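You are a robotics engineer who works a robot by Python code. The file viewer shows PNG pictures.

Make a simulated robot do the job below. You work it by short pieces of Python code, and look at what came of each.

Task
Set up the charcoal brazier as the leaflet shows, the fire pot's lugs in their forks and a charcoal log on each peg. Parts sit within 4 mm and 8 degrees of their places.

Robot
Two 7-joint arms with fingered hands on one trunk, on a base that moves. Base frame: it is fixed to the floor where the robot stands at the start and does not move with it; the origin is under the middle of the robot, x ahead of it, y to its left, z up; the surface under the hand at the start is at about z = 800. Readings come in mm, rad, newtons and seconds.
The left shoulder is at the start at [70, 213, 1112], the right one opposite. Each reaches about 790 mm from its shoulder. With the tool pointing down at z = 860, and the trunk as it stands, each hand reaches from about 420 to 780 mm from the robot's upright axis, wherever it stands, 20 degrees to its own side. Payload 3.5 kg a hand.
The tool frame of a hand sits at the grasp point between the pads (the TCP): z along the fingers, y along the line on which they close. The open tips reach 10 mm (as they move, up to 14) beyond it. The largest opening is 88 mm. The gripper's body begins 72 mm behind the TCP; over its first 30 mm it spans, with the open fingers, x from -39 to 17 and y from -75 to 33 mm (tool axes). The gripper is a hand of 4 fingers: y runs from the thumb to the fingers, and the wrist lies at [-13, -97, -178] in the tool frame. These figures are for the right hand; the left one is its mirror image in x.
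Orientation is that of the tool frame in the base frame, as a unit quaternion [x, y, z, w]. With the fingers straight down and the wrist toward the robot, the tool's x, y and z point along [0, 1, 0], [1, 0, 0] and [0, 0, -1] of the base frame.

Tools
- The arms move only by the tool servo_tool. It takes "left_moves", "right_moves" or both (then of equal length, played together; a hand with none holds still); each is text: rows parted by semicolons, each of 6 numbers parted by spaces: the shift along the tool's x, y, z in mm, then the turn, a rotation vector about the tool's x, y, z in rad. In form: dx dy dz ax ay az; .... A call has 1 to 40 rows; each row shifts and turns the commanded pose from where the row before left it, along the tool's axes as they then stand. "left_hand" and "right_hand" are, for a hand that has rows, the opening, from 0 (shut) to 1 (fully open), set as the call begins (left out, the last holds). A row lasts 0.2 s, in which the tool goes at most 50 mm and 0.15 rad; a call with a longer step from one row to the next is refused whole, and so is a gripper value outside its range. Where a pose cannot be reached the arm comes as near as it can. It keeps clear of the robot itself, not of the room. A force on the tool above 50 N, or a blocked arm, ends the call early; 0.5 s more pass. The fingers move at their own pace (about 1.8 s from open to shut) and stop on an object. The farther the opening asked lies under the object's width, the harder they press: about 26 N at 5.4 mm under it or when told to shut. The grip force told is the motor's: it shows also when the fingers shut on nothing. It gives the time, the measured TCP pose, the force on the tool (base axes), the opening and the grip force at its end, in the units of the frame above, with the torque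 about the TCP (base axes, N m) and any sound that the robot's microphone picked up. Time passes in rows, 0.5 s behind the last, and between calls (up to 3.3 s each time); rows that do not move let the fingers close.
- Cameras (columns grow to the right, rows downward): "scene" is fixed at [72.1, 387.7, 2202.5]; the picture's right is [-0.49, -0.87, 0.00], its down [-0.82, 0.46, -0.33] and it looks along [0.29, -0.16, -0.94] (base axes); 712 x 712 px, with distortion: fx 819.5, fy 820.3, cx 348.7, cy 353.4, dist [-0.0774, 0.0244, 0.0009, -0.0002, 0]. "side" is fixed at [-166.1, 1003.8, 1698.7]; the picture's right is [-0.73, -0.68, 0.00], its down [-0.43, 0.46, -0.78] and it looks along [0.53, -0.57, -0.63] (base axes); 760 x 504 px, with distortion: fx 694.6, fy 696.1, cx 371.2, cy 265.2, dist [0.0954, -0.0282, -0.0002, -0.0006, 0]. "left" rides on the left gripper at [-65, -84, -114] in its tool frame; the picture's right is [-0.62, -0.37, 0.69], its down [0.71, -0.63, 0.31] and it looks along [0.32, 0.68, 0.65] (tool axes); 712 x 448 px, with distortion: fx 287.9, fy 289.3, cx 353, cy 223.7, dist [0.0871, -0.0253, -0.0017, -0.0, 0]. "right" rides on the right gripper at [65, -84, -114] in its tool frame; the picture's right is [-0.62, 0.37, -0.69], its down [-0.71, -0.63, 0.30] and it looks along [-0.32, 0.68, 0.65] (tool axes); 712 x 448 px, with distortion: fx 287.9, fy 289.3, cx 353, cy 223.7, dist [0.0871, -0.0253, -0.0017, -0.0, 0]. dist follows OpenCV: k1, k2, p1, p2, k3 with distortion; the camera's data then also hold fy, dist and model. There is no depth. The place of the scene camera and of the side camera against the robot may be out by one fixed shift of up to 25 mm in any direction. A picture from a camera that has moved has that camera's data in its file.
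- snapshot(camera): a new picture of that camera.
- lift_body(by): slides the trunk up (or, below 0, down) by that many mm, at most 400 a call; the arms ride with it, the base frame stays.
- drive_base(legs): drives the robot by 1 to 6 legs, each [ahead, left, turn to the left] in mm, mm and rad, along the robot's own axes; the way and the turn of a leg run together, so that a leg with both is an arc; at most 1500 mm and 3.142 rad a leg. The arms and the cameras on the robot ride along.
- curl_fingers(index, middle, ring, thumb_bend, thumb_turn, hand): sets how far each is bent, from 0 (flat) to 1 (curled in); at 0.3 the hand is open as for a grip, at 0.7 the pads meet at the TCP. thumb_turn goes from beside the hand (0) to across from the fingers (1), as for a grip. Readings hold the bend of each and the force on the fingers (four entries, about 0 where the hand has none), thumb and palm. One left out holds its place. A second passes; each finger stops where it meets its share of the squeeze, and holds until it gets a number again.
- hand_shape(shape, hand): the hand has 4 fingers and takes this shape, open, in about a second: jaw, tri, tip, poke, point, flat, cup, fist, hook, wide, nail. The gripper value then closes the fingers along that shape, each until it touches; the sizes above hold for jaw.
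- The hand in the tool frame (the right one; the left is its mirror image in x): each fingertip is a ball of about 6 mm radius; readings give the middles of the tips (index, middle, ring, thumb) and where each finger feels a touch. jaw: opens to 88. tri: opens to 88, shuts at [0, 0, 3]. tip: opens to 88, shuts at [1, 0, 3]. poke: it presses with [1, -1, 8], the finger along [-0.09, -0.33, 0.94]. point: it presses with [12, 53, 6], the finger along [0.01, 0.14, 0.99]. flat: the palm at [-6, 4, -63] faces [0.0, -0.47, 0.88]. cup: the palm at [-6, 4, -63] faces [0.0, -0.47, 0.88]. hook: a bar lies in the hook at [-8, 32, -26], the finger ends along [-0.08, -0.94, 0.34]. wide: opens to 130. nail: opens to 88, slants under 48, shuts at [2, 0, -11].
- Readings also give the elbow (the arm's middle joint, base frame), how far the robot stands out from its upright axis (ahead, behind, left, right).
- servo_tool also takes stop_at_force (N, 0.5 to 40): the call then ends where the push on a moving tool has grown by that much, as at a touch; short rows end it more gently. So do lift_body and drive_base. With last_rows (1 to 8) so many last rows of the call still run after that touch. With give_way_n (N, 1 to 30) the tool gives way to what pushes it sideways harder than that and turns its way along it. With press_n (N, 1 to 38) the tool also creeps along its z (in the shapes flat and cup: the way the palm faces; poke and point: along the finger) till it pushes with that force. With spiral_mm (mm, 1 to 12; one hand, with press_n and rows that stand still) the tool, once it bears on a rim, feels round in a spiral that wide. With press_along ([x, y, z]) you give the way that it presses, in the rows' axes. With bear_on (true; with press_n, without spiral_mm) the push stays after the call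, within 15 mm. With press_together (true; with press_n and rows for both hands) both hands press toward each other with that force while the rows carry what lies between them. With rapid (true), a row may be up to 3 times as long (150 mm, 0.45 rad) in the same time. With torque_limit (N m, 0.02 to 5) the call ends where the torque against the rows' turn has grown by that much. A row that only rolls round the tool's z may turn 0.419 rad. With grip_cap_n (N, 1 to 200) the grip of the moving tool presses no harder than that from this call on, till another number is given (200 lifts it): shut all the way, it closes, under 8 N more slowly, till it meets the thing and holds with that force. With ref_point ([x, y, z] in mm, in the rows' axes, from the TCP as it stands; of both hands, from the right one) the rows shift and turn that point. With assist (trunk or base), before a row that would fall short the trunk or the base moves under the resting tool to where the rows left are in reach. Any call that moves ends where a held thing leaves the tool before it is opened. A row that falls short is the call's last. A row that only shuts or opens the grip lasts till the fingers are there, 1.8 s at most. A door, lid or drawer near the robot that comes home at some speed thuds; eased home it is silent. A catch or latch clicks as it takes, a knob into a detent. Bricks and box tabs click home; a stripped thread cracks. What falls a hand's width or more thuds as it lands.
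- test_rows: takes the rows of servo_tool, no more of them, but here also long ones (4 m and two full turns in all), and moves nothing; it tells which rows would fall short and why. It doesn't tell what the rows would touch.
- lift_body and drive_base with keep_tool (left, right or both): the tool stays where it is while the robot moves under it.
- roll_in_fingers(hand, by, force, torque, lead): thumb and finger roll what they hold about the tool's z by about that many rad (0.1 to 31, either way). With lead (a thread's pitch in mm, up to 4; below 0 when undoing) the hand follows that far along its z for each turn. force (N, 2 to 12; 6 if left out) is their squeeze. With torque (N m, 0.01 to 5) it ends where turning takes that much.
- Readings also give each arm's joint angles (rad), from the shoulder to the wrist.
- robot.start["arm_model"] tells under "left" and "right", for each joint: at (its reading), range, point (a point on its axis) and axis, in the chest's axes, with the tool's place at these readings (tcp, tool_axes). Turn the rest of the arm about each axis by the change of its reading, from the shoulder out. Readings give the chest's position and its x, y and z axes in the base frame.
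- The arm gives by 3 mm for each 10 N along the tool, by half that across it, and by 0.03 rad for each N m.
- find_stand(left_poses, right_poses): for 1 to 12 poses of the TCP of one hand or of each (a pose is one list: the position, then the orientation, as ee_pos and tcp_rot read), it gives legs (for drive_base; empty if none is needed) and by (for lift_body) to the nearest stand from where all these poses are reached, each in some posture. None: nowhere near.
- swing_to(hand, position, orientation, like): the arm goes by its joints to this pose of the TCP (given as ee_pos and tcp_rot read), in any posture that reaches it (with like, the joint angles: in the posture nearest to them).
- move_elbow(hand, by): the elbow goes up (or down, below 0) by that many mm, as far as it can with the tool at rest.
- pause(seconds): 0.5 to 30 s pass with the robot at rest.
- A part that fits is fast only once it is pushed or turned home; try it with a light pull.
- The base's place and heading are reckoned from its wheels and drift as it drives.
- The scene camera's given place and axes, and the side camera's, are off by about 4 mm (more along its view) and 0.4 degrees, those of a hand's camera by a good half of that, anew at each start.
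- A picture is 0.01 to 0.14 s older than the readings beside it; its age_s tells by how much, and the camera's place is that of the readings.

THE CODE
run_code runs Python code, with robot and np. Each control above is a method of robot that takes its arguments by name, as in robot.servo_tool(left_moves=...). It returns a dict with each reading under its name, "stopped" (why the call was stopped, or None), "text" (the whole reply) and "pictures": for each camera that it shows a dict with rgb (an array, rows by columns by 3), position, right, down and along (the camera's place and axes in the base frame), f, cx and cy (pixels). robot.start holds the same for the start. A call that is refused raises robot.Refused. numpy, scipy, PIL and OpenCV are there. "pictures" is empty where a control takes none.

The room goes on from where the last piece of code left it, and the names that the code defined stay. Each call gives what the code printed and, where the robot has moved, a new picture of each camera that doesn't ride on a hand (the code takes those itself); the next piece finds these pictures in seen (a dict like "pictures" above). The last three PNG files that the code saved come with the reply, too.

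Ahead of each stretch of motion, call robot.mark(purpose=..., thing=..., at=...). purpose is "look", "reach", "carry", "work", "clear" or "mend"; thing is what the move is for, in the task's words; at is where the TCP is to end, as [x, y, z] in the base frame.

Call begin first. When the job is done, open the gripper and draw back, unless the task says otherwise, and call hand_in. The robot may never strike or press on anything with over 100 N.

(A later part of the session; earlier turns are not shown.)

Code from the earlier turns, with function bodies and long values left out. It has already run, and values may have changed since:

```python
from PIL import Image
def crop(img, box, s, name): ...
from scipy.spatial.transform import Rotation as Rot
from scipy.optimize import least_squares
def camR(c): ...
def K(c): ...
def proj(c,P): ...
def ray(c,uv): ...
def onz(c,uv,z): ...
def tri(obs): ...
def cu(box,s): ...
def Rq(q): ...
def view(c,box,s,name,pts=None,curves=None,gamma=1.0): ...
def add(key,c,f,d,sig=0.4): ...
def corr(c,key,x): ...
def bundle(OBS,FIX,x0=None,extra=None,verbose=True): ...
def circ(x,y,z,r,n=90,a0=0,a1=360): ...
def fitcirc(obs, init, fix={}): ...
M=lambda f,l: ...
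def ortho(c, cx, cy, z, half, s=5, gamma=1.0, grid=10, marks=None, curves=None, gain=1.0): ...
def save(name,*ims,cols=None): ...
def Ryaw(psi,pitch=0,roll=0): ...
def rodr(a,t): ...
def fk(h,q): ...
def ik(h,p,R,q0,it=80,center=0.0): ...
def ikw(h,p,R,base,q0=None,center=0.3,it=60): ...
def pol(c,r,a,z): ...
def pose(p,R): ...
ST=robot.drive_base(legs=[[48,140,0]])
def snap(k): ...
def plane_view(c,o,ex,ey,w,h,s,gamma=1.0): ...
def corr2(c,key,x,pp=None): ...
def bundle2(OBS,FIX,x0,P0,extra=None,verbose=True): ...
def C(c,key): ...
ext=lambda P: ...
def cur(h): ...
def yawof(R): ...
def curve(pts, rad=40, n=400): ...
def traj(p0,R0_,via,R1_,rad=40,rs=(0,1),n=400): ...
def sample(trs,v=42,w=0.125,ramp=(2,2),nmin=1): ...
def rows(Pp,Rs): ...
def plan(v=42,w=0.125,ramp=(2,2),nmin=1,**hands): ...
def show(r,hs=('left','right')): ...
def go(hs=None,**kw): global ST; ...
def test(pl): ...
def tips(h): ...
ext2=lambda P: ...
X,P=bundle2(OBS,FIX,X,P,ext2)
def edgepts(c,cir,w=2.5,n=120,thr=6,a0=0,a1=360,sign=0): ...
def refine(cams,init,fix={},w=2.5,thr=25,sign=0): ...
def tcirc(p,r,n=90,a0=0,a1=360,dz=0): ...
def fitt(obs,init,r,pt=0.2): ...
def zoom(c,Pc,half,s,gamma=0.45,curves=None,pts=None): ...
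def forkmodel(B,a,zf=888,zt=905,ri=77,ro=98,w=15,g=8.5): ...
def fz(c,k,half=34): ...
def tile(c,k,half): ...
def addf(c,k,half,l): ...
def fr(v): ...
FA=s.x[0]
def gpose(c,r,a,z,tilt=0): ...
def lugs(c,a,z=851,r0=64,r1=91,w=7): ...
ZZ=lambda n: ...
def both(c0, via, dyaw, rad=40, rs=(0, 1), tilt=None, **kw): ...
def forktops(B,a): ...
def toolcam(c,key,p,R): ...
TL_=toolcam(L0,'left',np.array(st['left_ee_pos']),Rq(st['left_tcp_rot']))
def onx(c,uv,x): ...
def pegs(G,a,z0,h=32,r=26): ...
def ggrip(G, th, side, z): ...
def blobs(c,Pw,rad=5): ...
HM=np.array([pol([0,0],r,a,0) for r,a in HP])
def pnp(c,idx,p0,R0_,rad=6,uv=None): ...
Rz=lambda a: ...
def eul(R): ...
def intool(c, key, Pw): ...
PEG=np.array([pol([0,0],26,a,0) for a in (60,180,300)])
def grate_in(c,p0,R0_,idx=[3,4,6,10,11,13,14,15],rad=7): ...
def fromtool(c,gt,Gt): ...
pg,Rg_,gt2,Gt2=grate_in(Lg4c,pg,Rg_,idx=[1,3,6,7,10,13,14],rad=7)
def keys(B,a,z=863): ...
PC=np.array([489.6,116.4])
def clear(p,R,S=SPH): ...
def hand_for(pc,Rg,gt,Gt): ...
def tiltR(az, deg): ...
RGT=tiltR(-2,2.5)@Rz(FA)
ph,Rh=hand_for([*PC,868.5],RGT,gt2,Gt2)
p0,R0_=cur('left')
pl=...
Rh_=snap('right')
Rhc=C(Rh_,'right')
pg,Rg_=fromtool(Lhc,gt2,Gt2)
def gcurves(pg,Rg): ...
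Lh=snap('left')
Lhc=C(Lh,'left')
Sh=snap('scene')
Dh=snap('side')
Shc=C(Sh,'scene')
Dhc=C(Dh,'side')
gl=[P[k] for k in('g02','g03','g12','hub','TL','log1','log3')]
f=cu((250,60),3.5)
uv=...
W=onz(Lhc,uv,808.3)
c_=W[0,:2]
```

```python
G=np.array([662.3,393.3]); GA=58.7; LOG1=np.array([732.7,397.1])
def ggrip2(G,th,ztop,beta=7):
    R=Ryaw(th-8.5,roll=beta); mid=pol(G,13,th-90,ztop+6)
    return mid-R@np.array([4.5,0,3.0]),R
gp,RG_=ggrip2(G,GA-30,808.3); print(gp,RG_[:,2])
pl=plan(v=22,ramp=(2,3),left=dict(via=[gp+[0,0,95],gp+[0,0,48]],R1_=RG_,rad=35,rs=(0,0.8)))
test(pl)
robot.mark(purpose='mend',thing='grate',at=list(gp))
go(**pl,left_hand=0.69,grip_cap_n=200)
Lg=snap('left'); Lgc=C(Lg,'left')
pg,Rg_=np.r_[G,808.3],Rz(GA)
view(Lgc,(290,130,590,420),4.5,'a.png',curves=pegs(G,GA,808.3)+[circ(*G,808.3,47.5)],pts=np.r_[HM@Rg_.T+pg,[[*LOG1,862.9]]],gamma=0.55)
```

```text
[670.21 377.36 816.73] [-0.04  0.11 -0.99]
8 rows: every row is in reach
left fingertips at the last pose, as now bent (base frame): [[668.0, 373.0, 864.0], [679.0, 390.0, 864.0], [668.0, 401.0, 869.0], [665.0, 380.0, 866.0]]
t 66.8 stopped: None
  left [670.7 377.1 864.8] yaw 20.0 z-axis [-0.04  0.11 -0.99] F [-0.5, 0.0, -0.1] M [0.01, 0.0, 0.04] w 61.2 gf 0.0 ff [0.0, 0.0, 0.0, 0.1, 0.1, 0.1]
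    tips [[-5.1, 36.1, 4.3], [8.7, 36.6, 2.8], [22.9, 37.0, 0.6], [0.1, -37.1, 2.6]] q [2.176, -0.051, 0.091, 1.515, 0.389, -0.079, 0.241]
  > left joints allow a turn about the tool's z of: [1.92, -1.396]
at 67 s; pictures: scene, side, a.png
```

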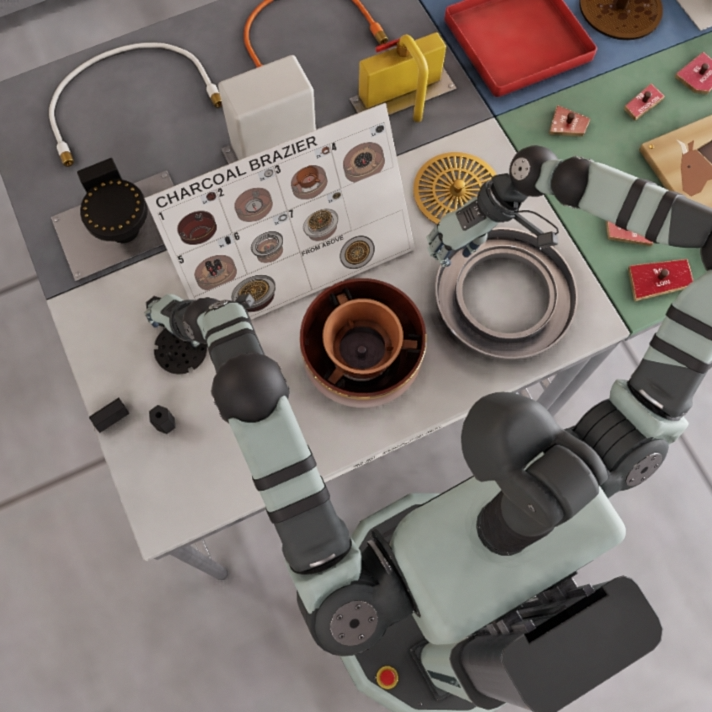

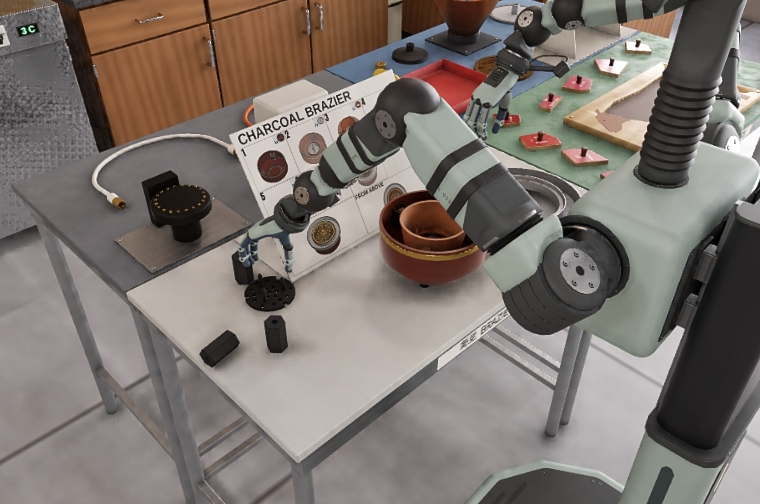

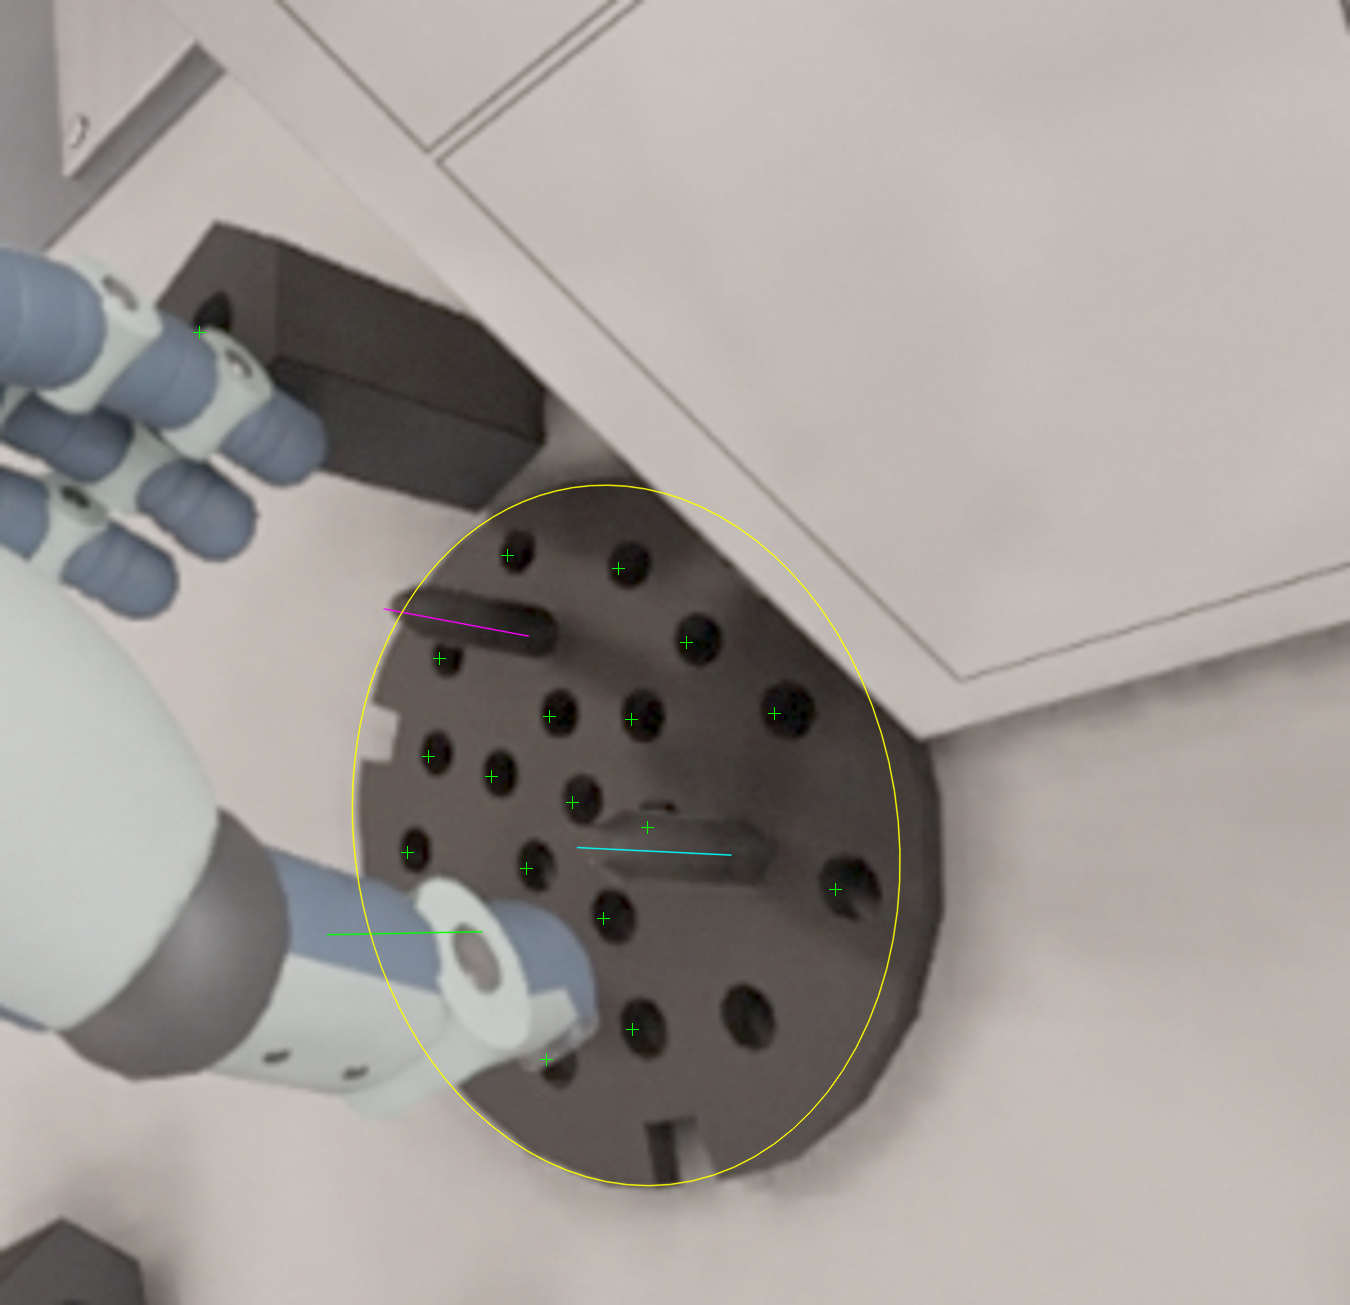

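```python
import inspect
Lg=snap('left'); Lgc=C(Lg,'left')
Sc=C(snap('scene'),'scene'); Sd=C(snap('side'),'side')
print(G,GA,HM.round(1),PEG)
view(Lgc,(0,0,712,448),2,'/tmp/a.png',gamma=0.5,curves=pegs(G,GA,808.3)+[circ(G[0],G[1],808.3,47.5)])
save('/tmp/b.png',zoom(Sc,[650,450,810],110,4,0.6),zoom(Sd,[650,450,810],110,4,0.6))
```

```text
[662.3 393.3] 58.7 [[ 31.2  15.9   0. ]
 [ 30.    0.    0. ]
 [ 31.2 -15.9   0. ]
 [ 20.  -34.6   0. ]
 [ 16.    0.    0. ]
 [  6.5  11.3   0. ]
 [  6.5 -11.3   0. ]
 [  0.    0.    0. ]
 [ -1.8  35.    0. ]
 [ -8.   13.9   0. ]
 [ -8.  -13.9   0. ]
 [-13.    0.    0. ]
 [-15.   26.    0. ]
 [ -1.8 -35.    0. ]
 [-15.  -26.    0. ]
 [-29.4 -19.1   0. ]
 [-40.    0.    0. ]] [[ 13.    22.52   0.  ]
 [-26.     0.     0.  ]
 [ 13.   -22.52   0.  ]]
at 67 s; pictures: a.png, z.png, b.png
```

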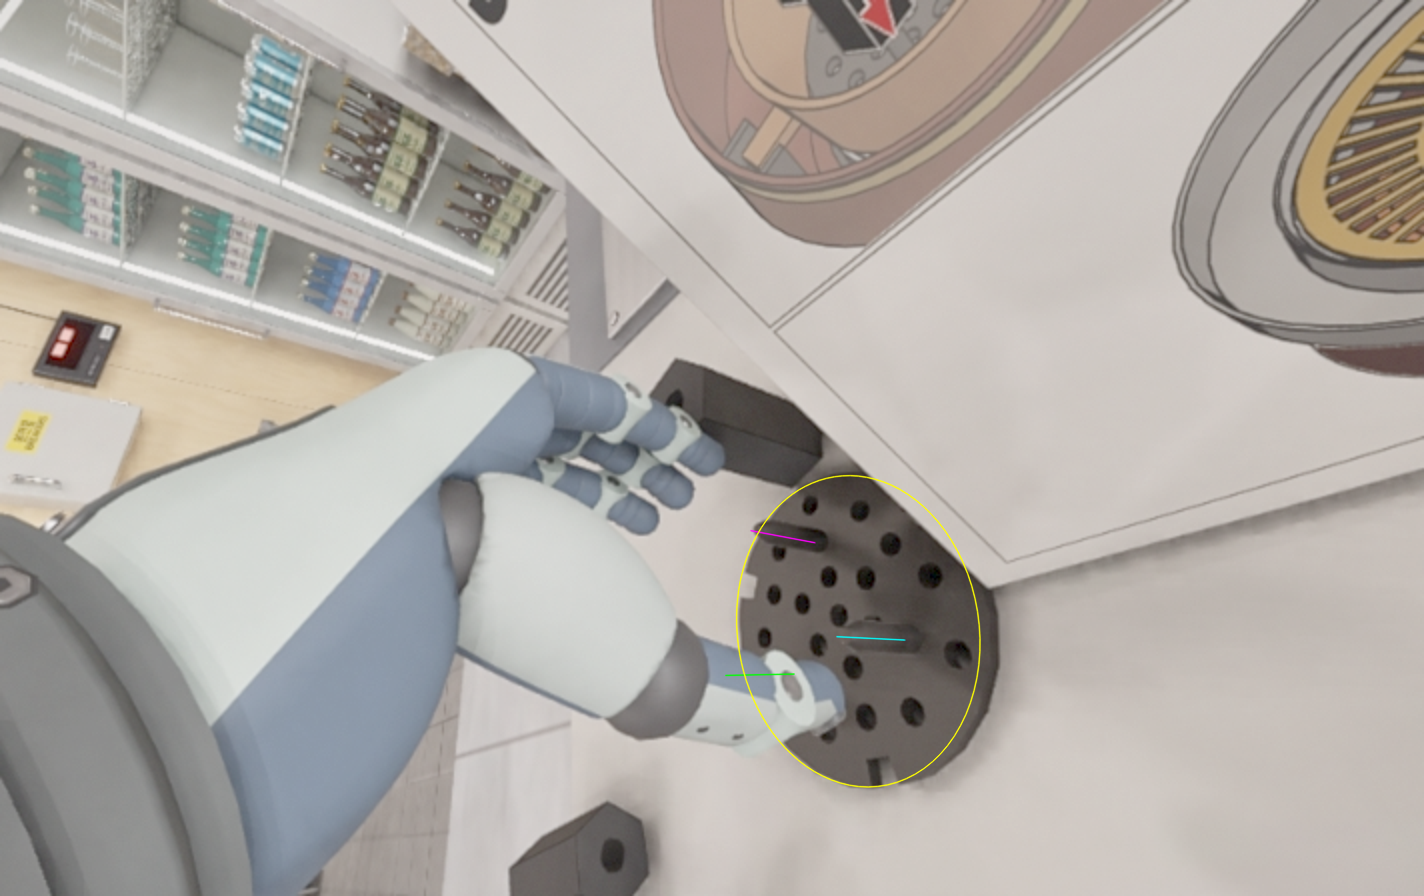

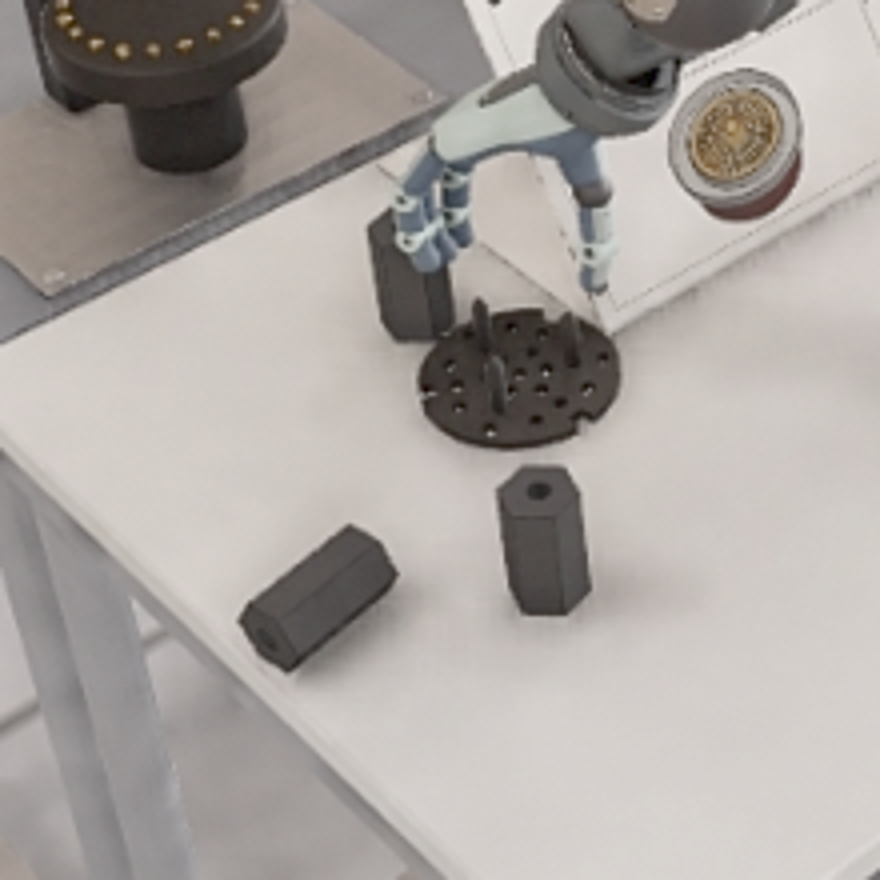

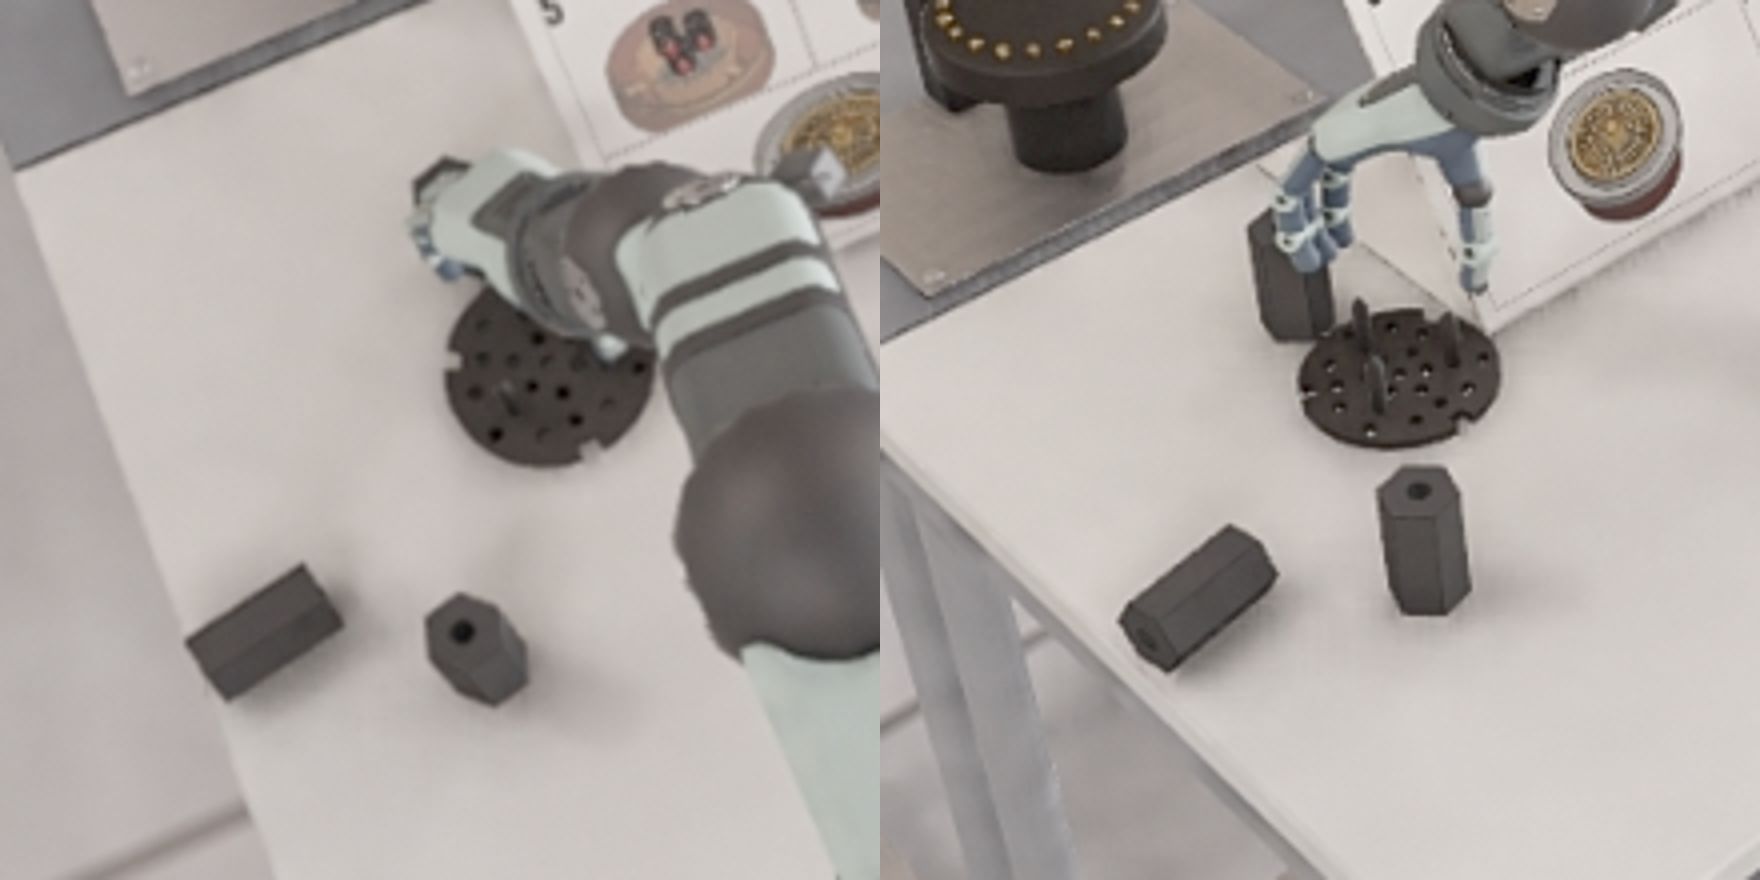

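```python
R0=Rz(GA); p0=np.array([G[0],G[1],808.3])
view(Lgc,(350,215,520,405),6,'/tmp/a.png',gamma=0.5,pts=HM@R0.T+p0)
print(np.c_[np.arange(17),proj(Lgc,HM@R0.T+p0)].round(1))
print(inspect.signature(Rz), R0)
```

```text
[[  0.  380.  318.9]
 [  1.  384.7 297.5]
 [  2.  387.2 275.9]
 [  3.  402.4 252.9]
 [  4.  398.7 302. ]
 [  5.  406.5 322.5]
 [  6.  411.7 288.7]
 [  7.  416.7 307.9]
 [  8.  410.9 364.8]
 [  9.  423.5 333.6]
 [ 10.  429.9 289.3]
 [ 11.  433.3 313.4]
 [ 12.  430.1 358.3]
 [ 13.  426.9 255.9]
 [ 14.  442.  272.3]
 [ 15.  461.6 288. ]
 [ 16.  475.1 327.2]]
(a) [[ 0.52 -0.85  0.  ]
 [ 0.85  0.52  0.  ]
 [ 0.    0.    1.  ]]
at 67 s; pictures: a.png
```

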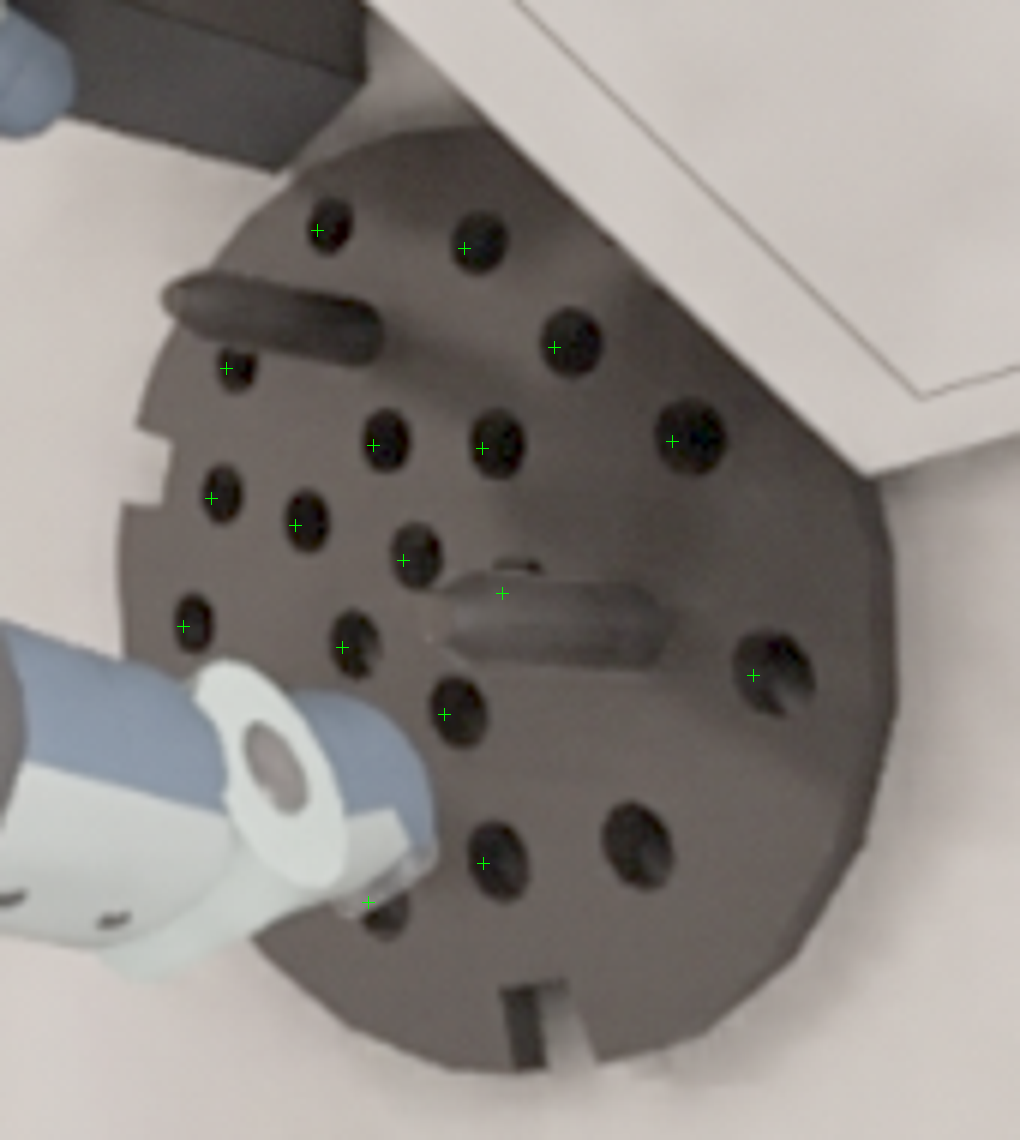

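```python
idx=[0,1,3,4,5,6,7,9,10,12,13,14,15]
uv0=proj(Lgc,HM[idx]@R0.T+p0)+[2.4,-0.5]
pg,Rg,gt,Gt=grate_in(Lgc,p0+[0,-1.5,0],R0,idx,rad=5)
print(pg,Rg.round(3))
print('cur',cur('left')[0], 'gp',gp)
pegt=(PEG@Gt.T+gt); print('peg bases in tool',pegt.round(1))
view(Lgc,(300,160,520,405),5,'/tmp/a.png',gamma=0.5,pts=HM@Rg.T+pg,curves=gcurves(pg,Rg)+[np.array([q,q+[0,0,32]])@Rg.T+pg for q in PEG])
print(RG_.round(3), cur('left')[1].round(3))
```

```text
grate [661.93 390.84 808.96] [58.51  0.47 -0.01] rms 0.23 | in tool [ 8.66 -2.75 57.41] normal [ 0.12  0.01 -0.99]
[661.93 390.84 808.96] [[ 0.52 -0.85  0.01]
 [ 0.85  0.52  0.  ]
 [-0.    0.01  1.  ]]
cur [670.7 377.1 864.8] gp [670.21 377.36 816.73]
peg bases in tool [[ 34.2  -6.6  60.4]
 [ -7.4 -23.1  55.4]
 [ -0.8  21.5  56.4]]
[[-0.34  0.94 -0.04]
 [ 0.93  0.34  0.11]
 [ 0.12  0.   -0.99]] [[-0.34  0.94 -0.04]
 [ 0.93  0.34  0.11]
 [ 0.12 -0.   -0.99]]
at 67 s; pictures: a.png
```

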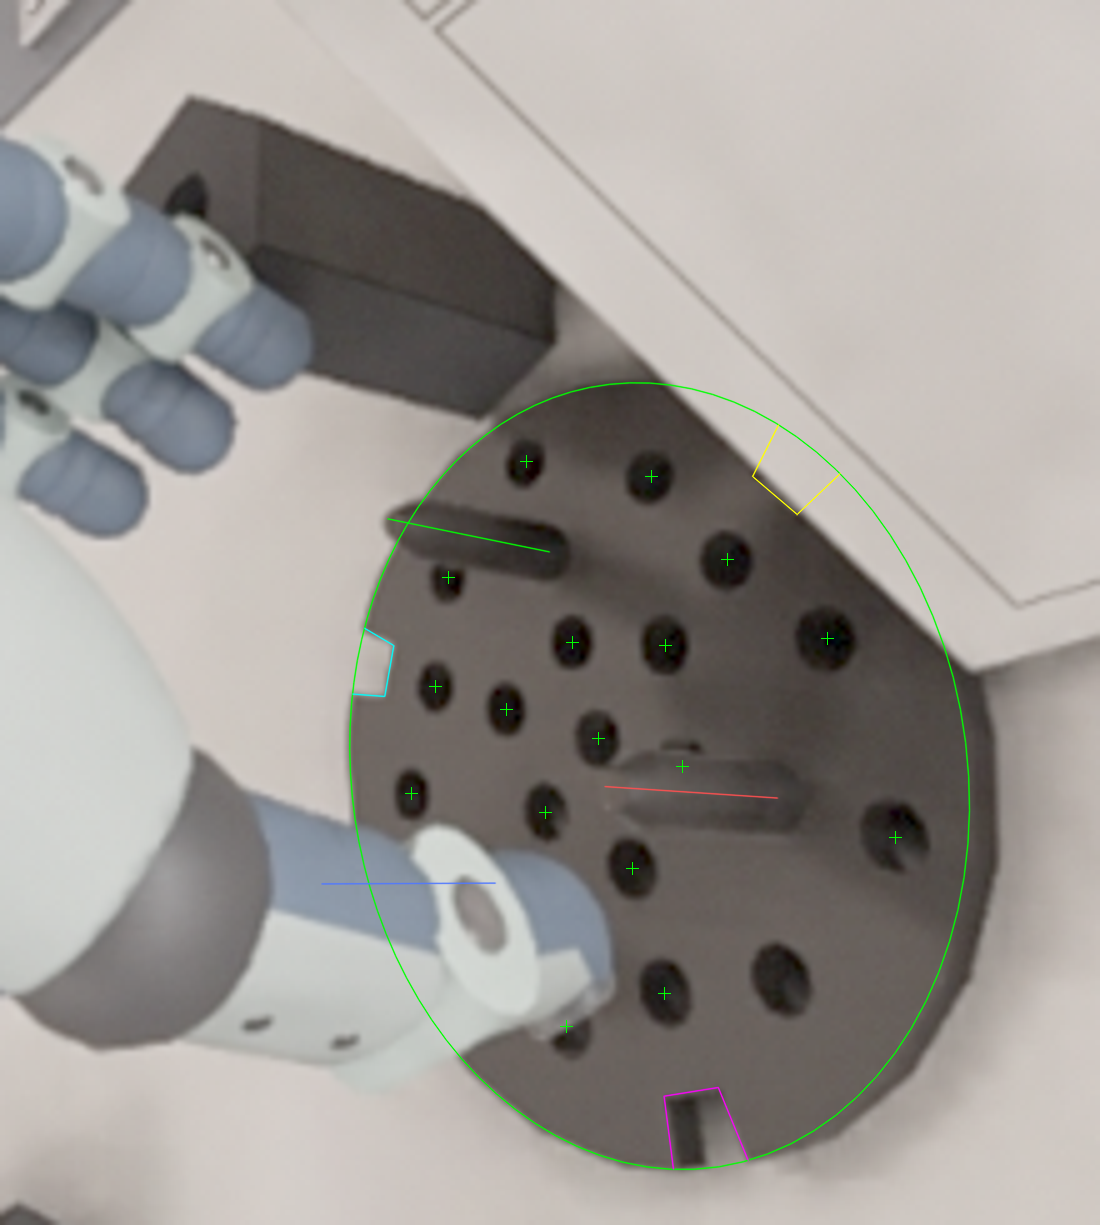

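```python
print(onz(Lgc,np.array([[337.4,198.6],[338.2,179.4],[351.6,183],[351.6,209]]),863.5).round(1))
print(onz(Lgc,np.array([[411.2,228],[396.4,243.6]]),803.2).round(1))
def hexc(c,a,z,r=17): return np.array([pol(c,r,a+60*k,z) for k in range(7)])
G=pg[:2].copy(); GA=58.5
gp,RG_=ggrip2(G,GA-30,809.0); print(gp,yawof(RG_))
print('pegs in tool at grip',((PEG@Rg.T+pg-gp)@RG_).round(1))
for nm,t in dict(idx=[-5,36.5,3],mid=[9,36.5,3],ring=[23,36.5,0.3],idxDIP=[-5,37,-12],midDIP=[9,38,-12],ringDIP=[23,38,-14],idxPIP=[-5,37,-32],midPIP=[9,38,-32],ringPIP=[23,38,-34],thumb=[0,-36.5,3],thMCP=[0,-42,-42]).items():
    print(nm,(gp+RG_@np.array(t)).round(1))
print(ST['left_fingertips'],ST['left_bend'])
```

```text
[[733.2 392.2 863.5]
 [746.9 388.1 863.5]
 [735.  376.3 863.5]
 [717.6 380.8 863.5]]
[[719.2 382.1 803.2]
 [714.5 399.2 803.2]]
[669.79 374.88 817.43] 19.999999999999996
pegs in tool at grip [[ 42.1  -5.8  13.6]
 [  0.5 -22.3   8.5]
 [  7.   22.3   9.6]]
idx [705.7 383.  813.8]
mid [700.9 396.1 815.5]
ring [696.3 408.8 819.9]
idxDIP [706.8 381.5 828.7]
midDIP [702.9 394.9 830.4]
ringDIP [698.3 407.7 834.1]
idxPIP [707.6 379.2 848.6]
midPIP [703.8 392.6 850.3]
ringPIP [699.1 405.4 854. ]
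thumb [635.4 362.7 814.5]
thMCP [632.1 355.7 859.1]
[[-5.1, 36.1, 4.3], [8.7, 36.6, 2.8], [22.9, 37.0, 0.6], [0.1, -37.1, 2.6]] [0.42, 0.43, 0.42, 0.42, 0.99]
at 67 s; pictures: none, as the robot has not moved
```

```python
LOG1=np.array([731.,393.])
tgt=gp+RG_@np.array([0,-0.8,0]); tgt[2]=818.3
robot.mark(purpose='mend',thing='grate',at=[float(x) for x in tgt])
p,R=cur('left')
pl=plan(v=8,ramp=(1,3),left=dict(via=[[tgt[0],tgt[1],852],tgt],R1_=RG_,rad=8))
go(**pl,stop_at_force=2.5)
L1=C(ST['pictures']['left'],'left') if 'left' in ST['pictures'] else C(snap('left'),'left')
pg1,Rg1,gt,Gt=grate_in(L1,pg,Rg,[3,6,10,13,14,15,16,12],rad=7)
print('pegs in tool',(PEG@Gt.T+gt).round(1))
view(L1,(250,100,600,448),3,'/tmp/a.png',gamma=0.5,pts=HM@Rg1.T+pg1,curves=gcurves(pg1,Rg1)+[np.array([q,q+[0,0,32]])@Rg1.T+pg1 for q in PEG])
```

```text
t 69.2 stopped: None
  left [666.7 374.7 819.5] yaw 20.0 z-axis [-0.04  0.11 -0.99] F [-0.1, -0.3, 0.8] M [-0.03, 0.03, 0.0] w 61.2 gf 0.1 ff [0.1, 0.1, 0.0, 0.1, 0.1, 0.1]
    tips [[-5.1, 36.1, 4.3], [8.7, 36.6, 2.8], [22.9, 37.0, 0.6], [0.1, -37.1, 2.6]] q [2.059, -0.061, 0.087, 1.475, 0.393, -0.009, 0.271]
  > left joints allow a turn about the tool's z of: [1.92, -1.047]
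grate [651.47 373.75 827.82] [63.25 12.75 -5.74] rms 3.41 | in tool [  6.81 -15.77  -8.05] normal [ 0.13  0.24 -0.96]
pegs in tool [[ 32.1 -21.3  -5.9]
 [-10.  -34.4 -14.9]
 [ -1.7   8.3  -3.3]]
at 69 s; pictures: scene, side, a.png
```

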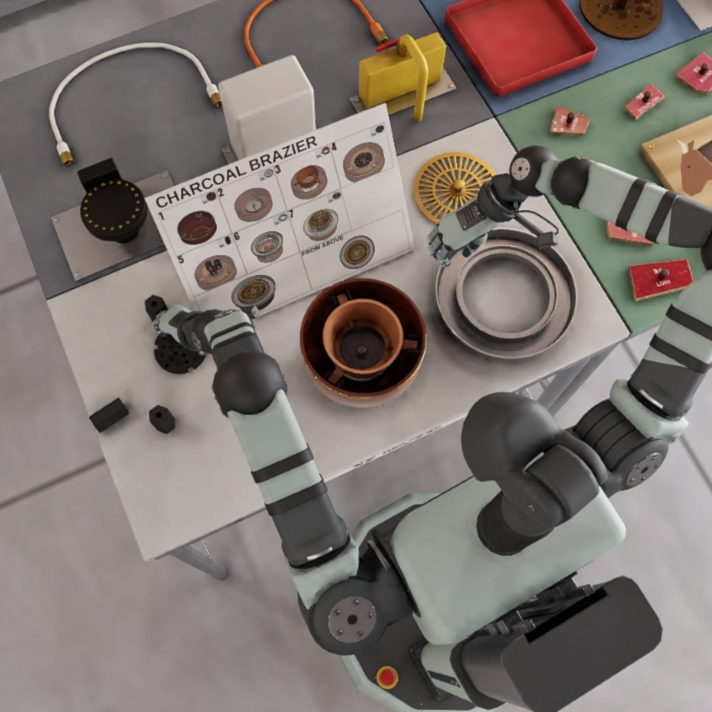

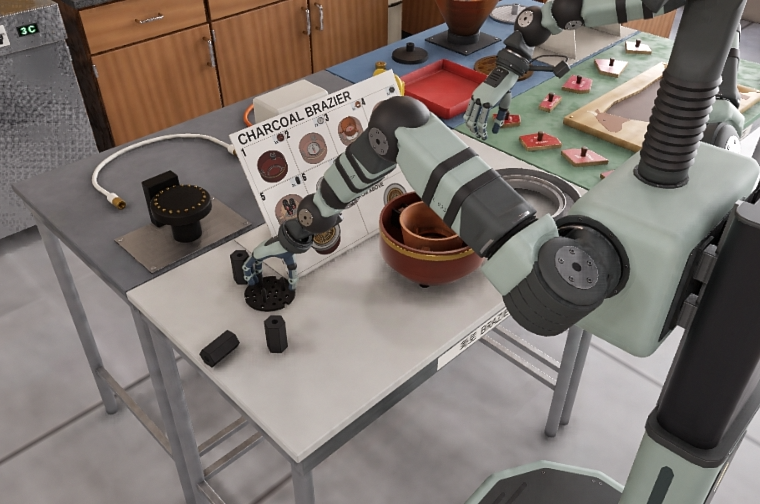

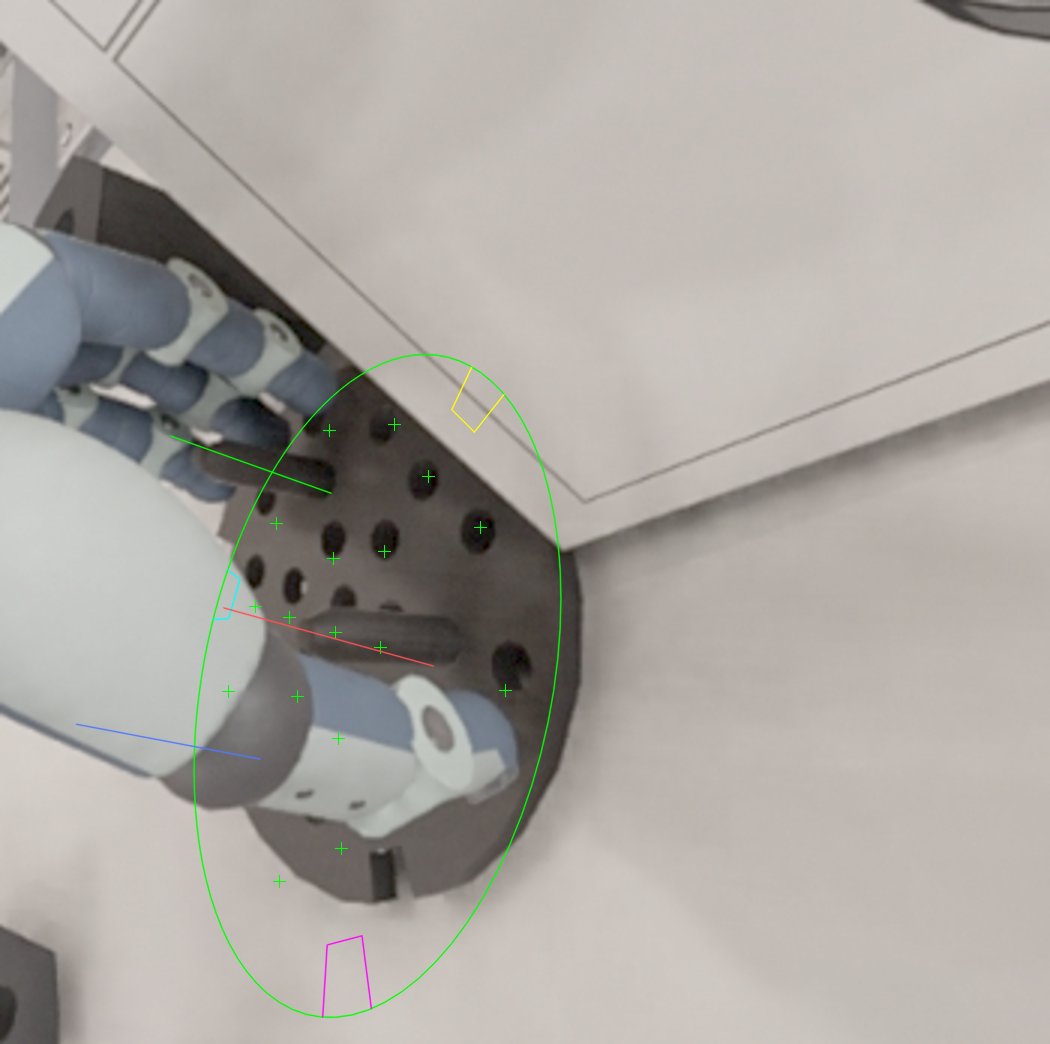

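```python
def gfit(c,pick,box,s,p0,R0_,rad=5):
    idx=list(pick); uv=np.array([pick[i] for i in idx],float); uv=(uv+0.5)/s-0.5+np.array(box[:2])
    p1,R1,e=pnp(c,idx,p0,R0_,uv=uv); print('manual rms %.2f'%e)
    return grate_in(c,p1,R1,idx,rad)
pg1,Rg1,gt,Gt=gfit(L1,{13:(382,427),14:(423,480),15:(478,531),16:(511,666),10:(385,540),6:(333,539),4:(294,586),1:(255,572)},(250,100),3,pg,Rg)
print('pegs in tool',(PEG@Gt.T+gt).round(1))
view(L1,(250,160,500,420),4,'/tmp/a.png',gamma=0.5,pts=HM@Rg1.T+pg1,curves=gcurves(pg1,Rg1)+[np.array([q,q+[0,0,32]])@Rg1.T+pg1 for q in PEG])
n=Gt[:,2]
print('tips above plate',[(round(float((np.array(t)-gt)@n-6),1)) for t in ST['left_fingertips']])
```

```text
manual rms 0.10
grate [663.74 392.77 805.9 ] [58.83 -0.33  0.9 ] rms 0.32 | in tool [17.74  2.38 15.28] normal [ 0.11 -0.01 -0.99]
pegs in tool [[ 43.3  -1.6  18.1]
 [  1.5 -17.9  13.8]
 [  8.4  26.6  13.9]]
tips above plate [2.0, 4.9, 8.6, 5.3]
at 69 s; pictures: a.png
```

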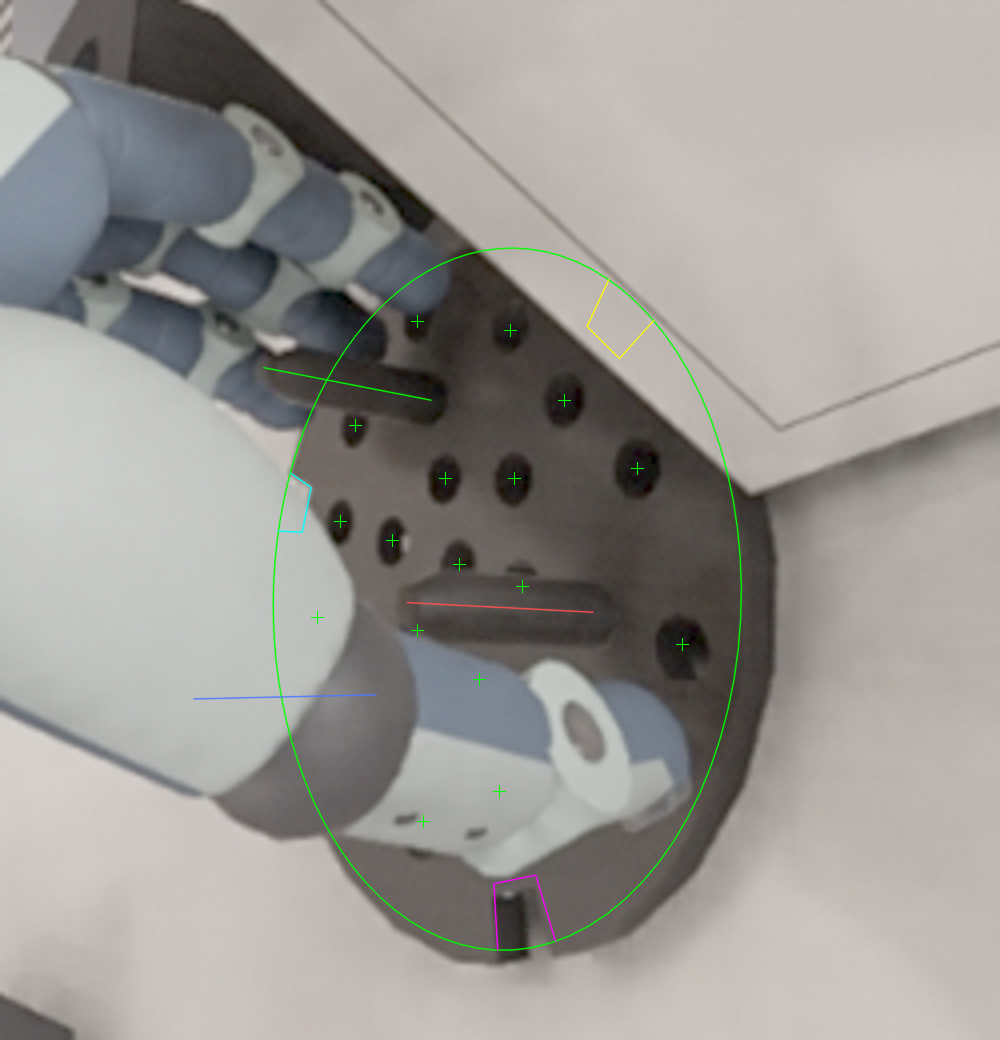

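```python
NOT=np.array([pol([0,0],r,a+120*k,0) for k in range(3) for r,a in((47.5,-6.2),(40.3,-5.5),(40.3,5.5),(47.5,6.2))])
HX=np.vstack([HM,NOT,[pol([0,0],40,120+0,0)*0]])
def gman(c,pick,box,s,p0,R0_,extra=None):
    idx=list(pick); uv=np.array([pick[i] for i in idx],float); uv=(uv+0.5)/s-0.5+np.array(box[:2]); Pm=HX[idx]
    def res(v): return (proj(c,Pm@(Rot.from_rotvec(v[3:]/50).as_matrix()@R0_).T+p0+v[:3])-uv).ravel()
    so=least_squares(res,np.zeros(6),loss='soft_l1',f_scale=0.4)
    p1,R1=p0+so.x[:3],Rot.from_rotvec(so.x[3:]/50).as_matrix()@R0_
    Rt=camR(TL_).T@camR(c); gt=intool(c,'left',p1)[0]; Gt=Rt@R1
    print('grate',p1.round(1),eul(R1),'rms %.2f'%np.sqrt(np.mean(so.fun**2)),'| in tool',gt.round(1),'normal',Gt[:,2].round(3))
    print('pegs in tool',(PEG@Gt.T+gt).round(1).tolist())
    return p1,R1,gt,Gt
print(np.c_[np.arange(17,29),(proj(L1,NOT@Rg1.T+pg1)-[250,160]+0.5)*4-0.5].round(0))
pg1,Rg1,gt,Gt=gman(L1,{13:(509,330),14:(564,400),15:(637,468),16:(682,647),10:(513,479),6:(444,479),4:(392,541),1:(340,523),22:(495,893),23:(534,888),21:(499,963)},(250,160),4,pg,Rg)
view(L1,(250,160,500,420),4,'/tmp/a.png',gamma=0.5,pts=HM@Rg1.T+pg1,curves=gcurves(pg1,Rg1)+[np.array([q,q+[0,0,32]])@Rg1.T+pg1 for q in PEG])
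n=Gt[:,2]
print('tips above plate',[(round(float((np.array(t)-gt)@n-6),1)) for t in ST['left_fingertips']])
```

```text
[[ 17. 290. 472.]
 [ 18. 311. 487.]
 [ 19. 302. 532.]
 [ 20. 278. 531.]
 [ 21. 497. 950.]
 [ 22. 493. 883.]
 [ 23. 535. 875.]
 [ 24. 555. 941.]
 [ 25. 653. 320.]
 [ 26. 619. 358.]
 [ 27. 587. 326.]
 [ 28. 608. 279.]]
grate [662.5 390.6 808.2] [58.96 -0.1  -0.3 ] rms 0.28 | in tool [16.5  0.5 12.8] normal [ 0.12 -0.   -0.99]
pegs in tool [[41.9, -3.5, 16.1], [0.3, -19.8, 10.9], [7.2, 24.7, 11.6]]
tips above plate [-0.3, 2.9, 6.8, 2.3]
at 69 s; pictures: a.png
```

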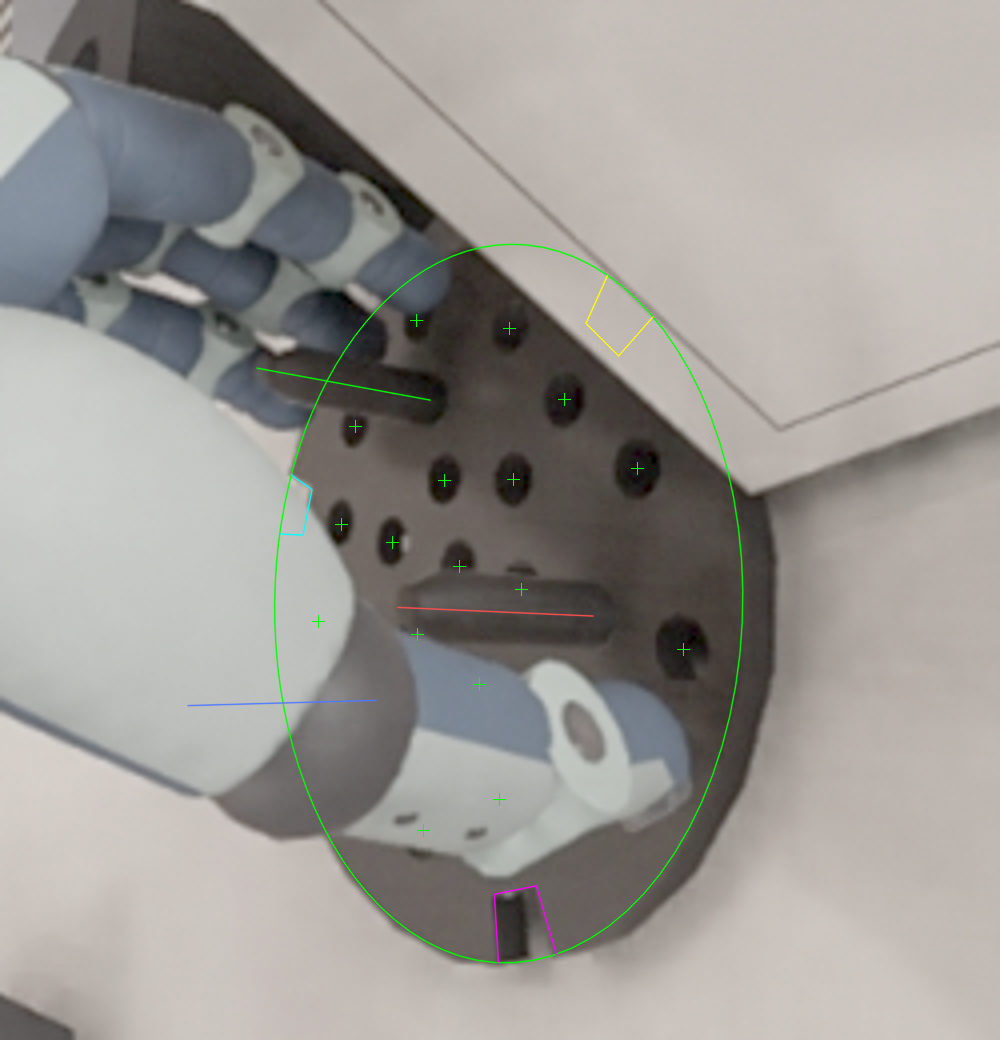

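```python
p,R=cur('left')
d=R.T@np.array([0,0,-1.3])+np.array([0,2.0,0])
go(left_moves='%.2f %.2f %.2f 0 0 0'%tuple(d),left_hand=0.66)
go(left_moves=ZZ(4),left_hand=0.50,grip_cap_n=12)
L2=C(snap('left'),'left')
pp,RR=fromtool(L2,gt-d,Gt)
view(L2,(250,160,500,420),4,'/tmp/a.png',gamma=0.5,pts=HM@RR.T+pp,curves=gcurves(pp,RR)+[np.array([q,q+[0,0,32]])@RR.T+pp for q in PEG])
```

```text
t 69.9 stopped: None
  left [670.8 375.9 818.5] yaw 20.0 z-axis [-0.04  0.11 -0.99] F [0.5, 0.1, -0.2] M [0.0, -0.02, -0.03] w 56.6 gf 0.1 ff [0.1, 0.1, 0.0, 0.1, 0.1, 0.0]
    tips [[-4.8, 35.1, 4.0], [8.9, 35.8, 2.8], [23.0, 36.9, -0.1], [0.2, -33.8, 3.4]] q [2.054, -0.061, 0.086, 1.461, 0.391, -0.012, 0.267]
  > left joints allow a turn about the tool's z of: [1.745, -1.047]
t 71.8 stopped: None
  left [670.9 375.9 818.5] yaw 20.0 z-axis [-0.04  0.11 -0.99] F [0.7, 0.6, 0.5] M [-0.02, -0.02, 0.04] w 45.4 gf 2.3 ff [0.1, 3.3, 0.1, 0.0, 2.5, 0.1]
    tips [[-5.4, 26.4, 3.2], [9.3, 32.1, 3.6], [23.1, 23.1, 0.2], [0.0, -29.3, 3.4]] q [2.054, -0.061, 0.086, 1.463, 0.391, -0.012, 0.267]
  > left_mean force: [0.27, 0.0, 0.05]
  > left_touch: [-, [10.0, 26.9, 4.0], -, [1.4, -24.5, 2.9]]
  > right_mean force: [0.11, -0.06, -0.25]
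  > left joints allow a turn about the tool's z of: [1.745, -1.047]
at 72 s; pictures: scene, side, a.png
```

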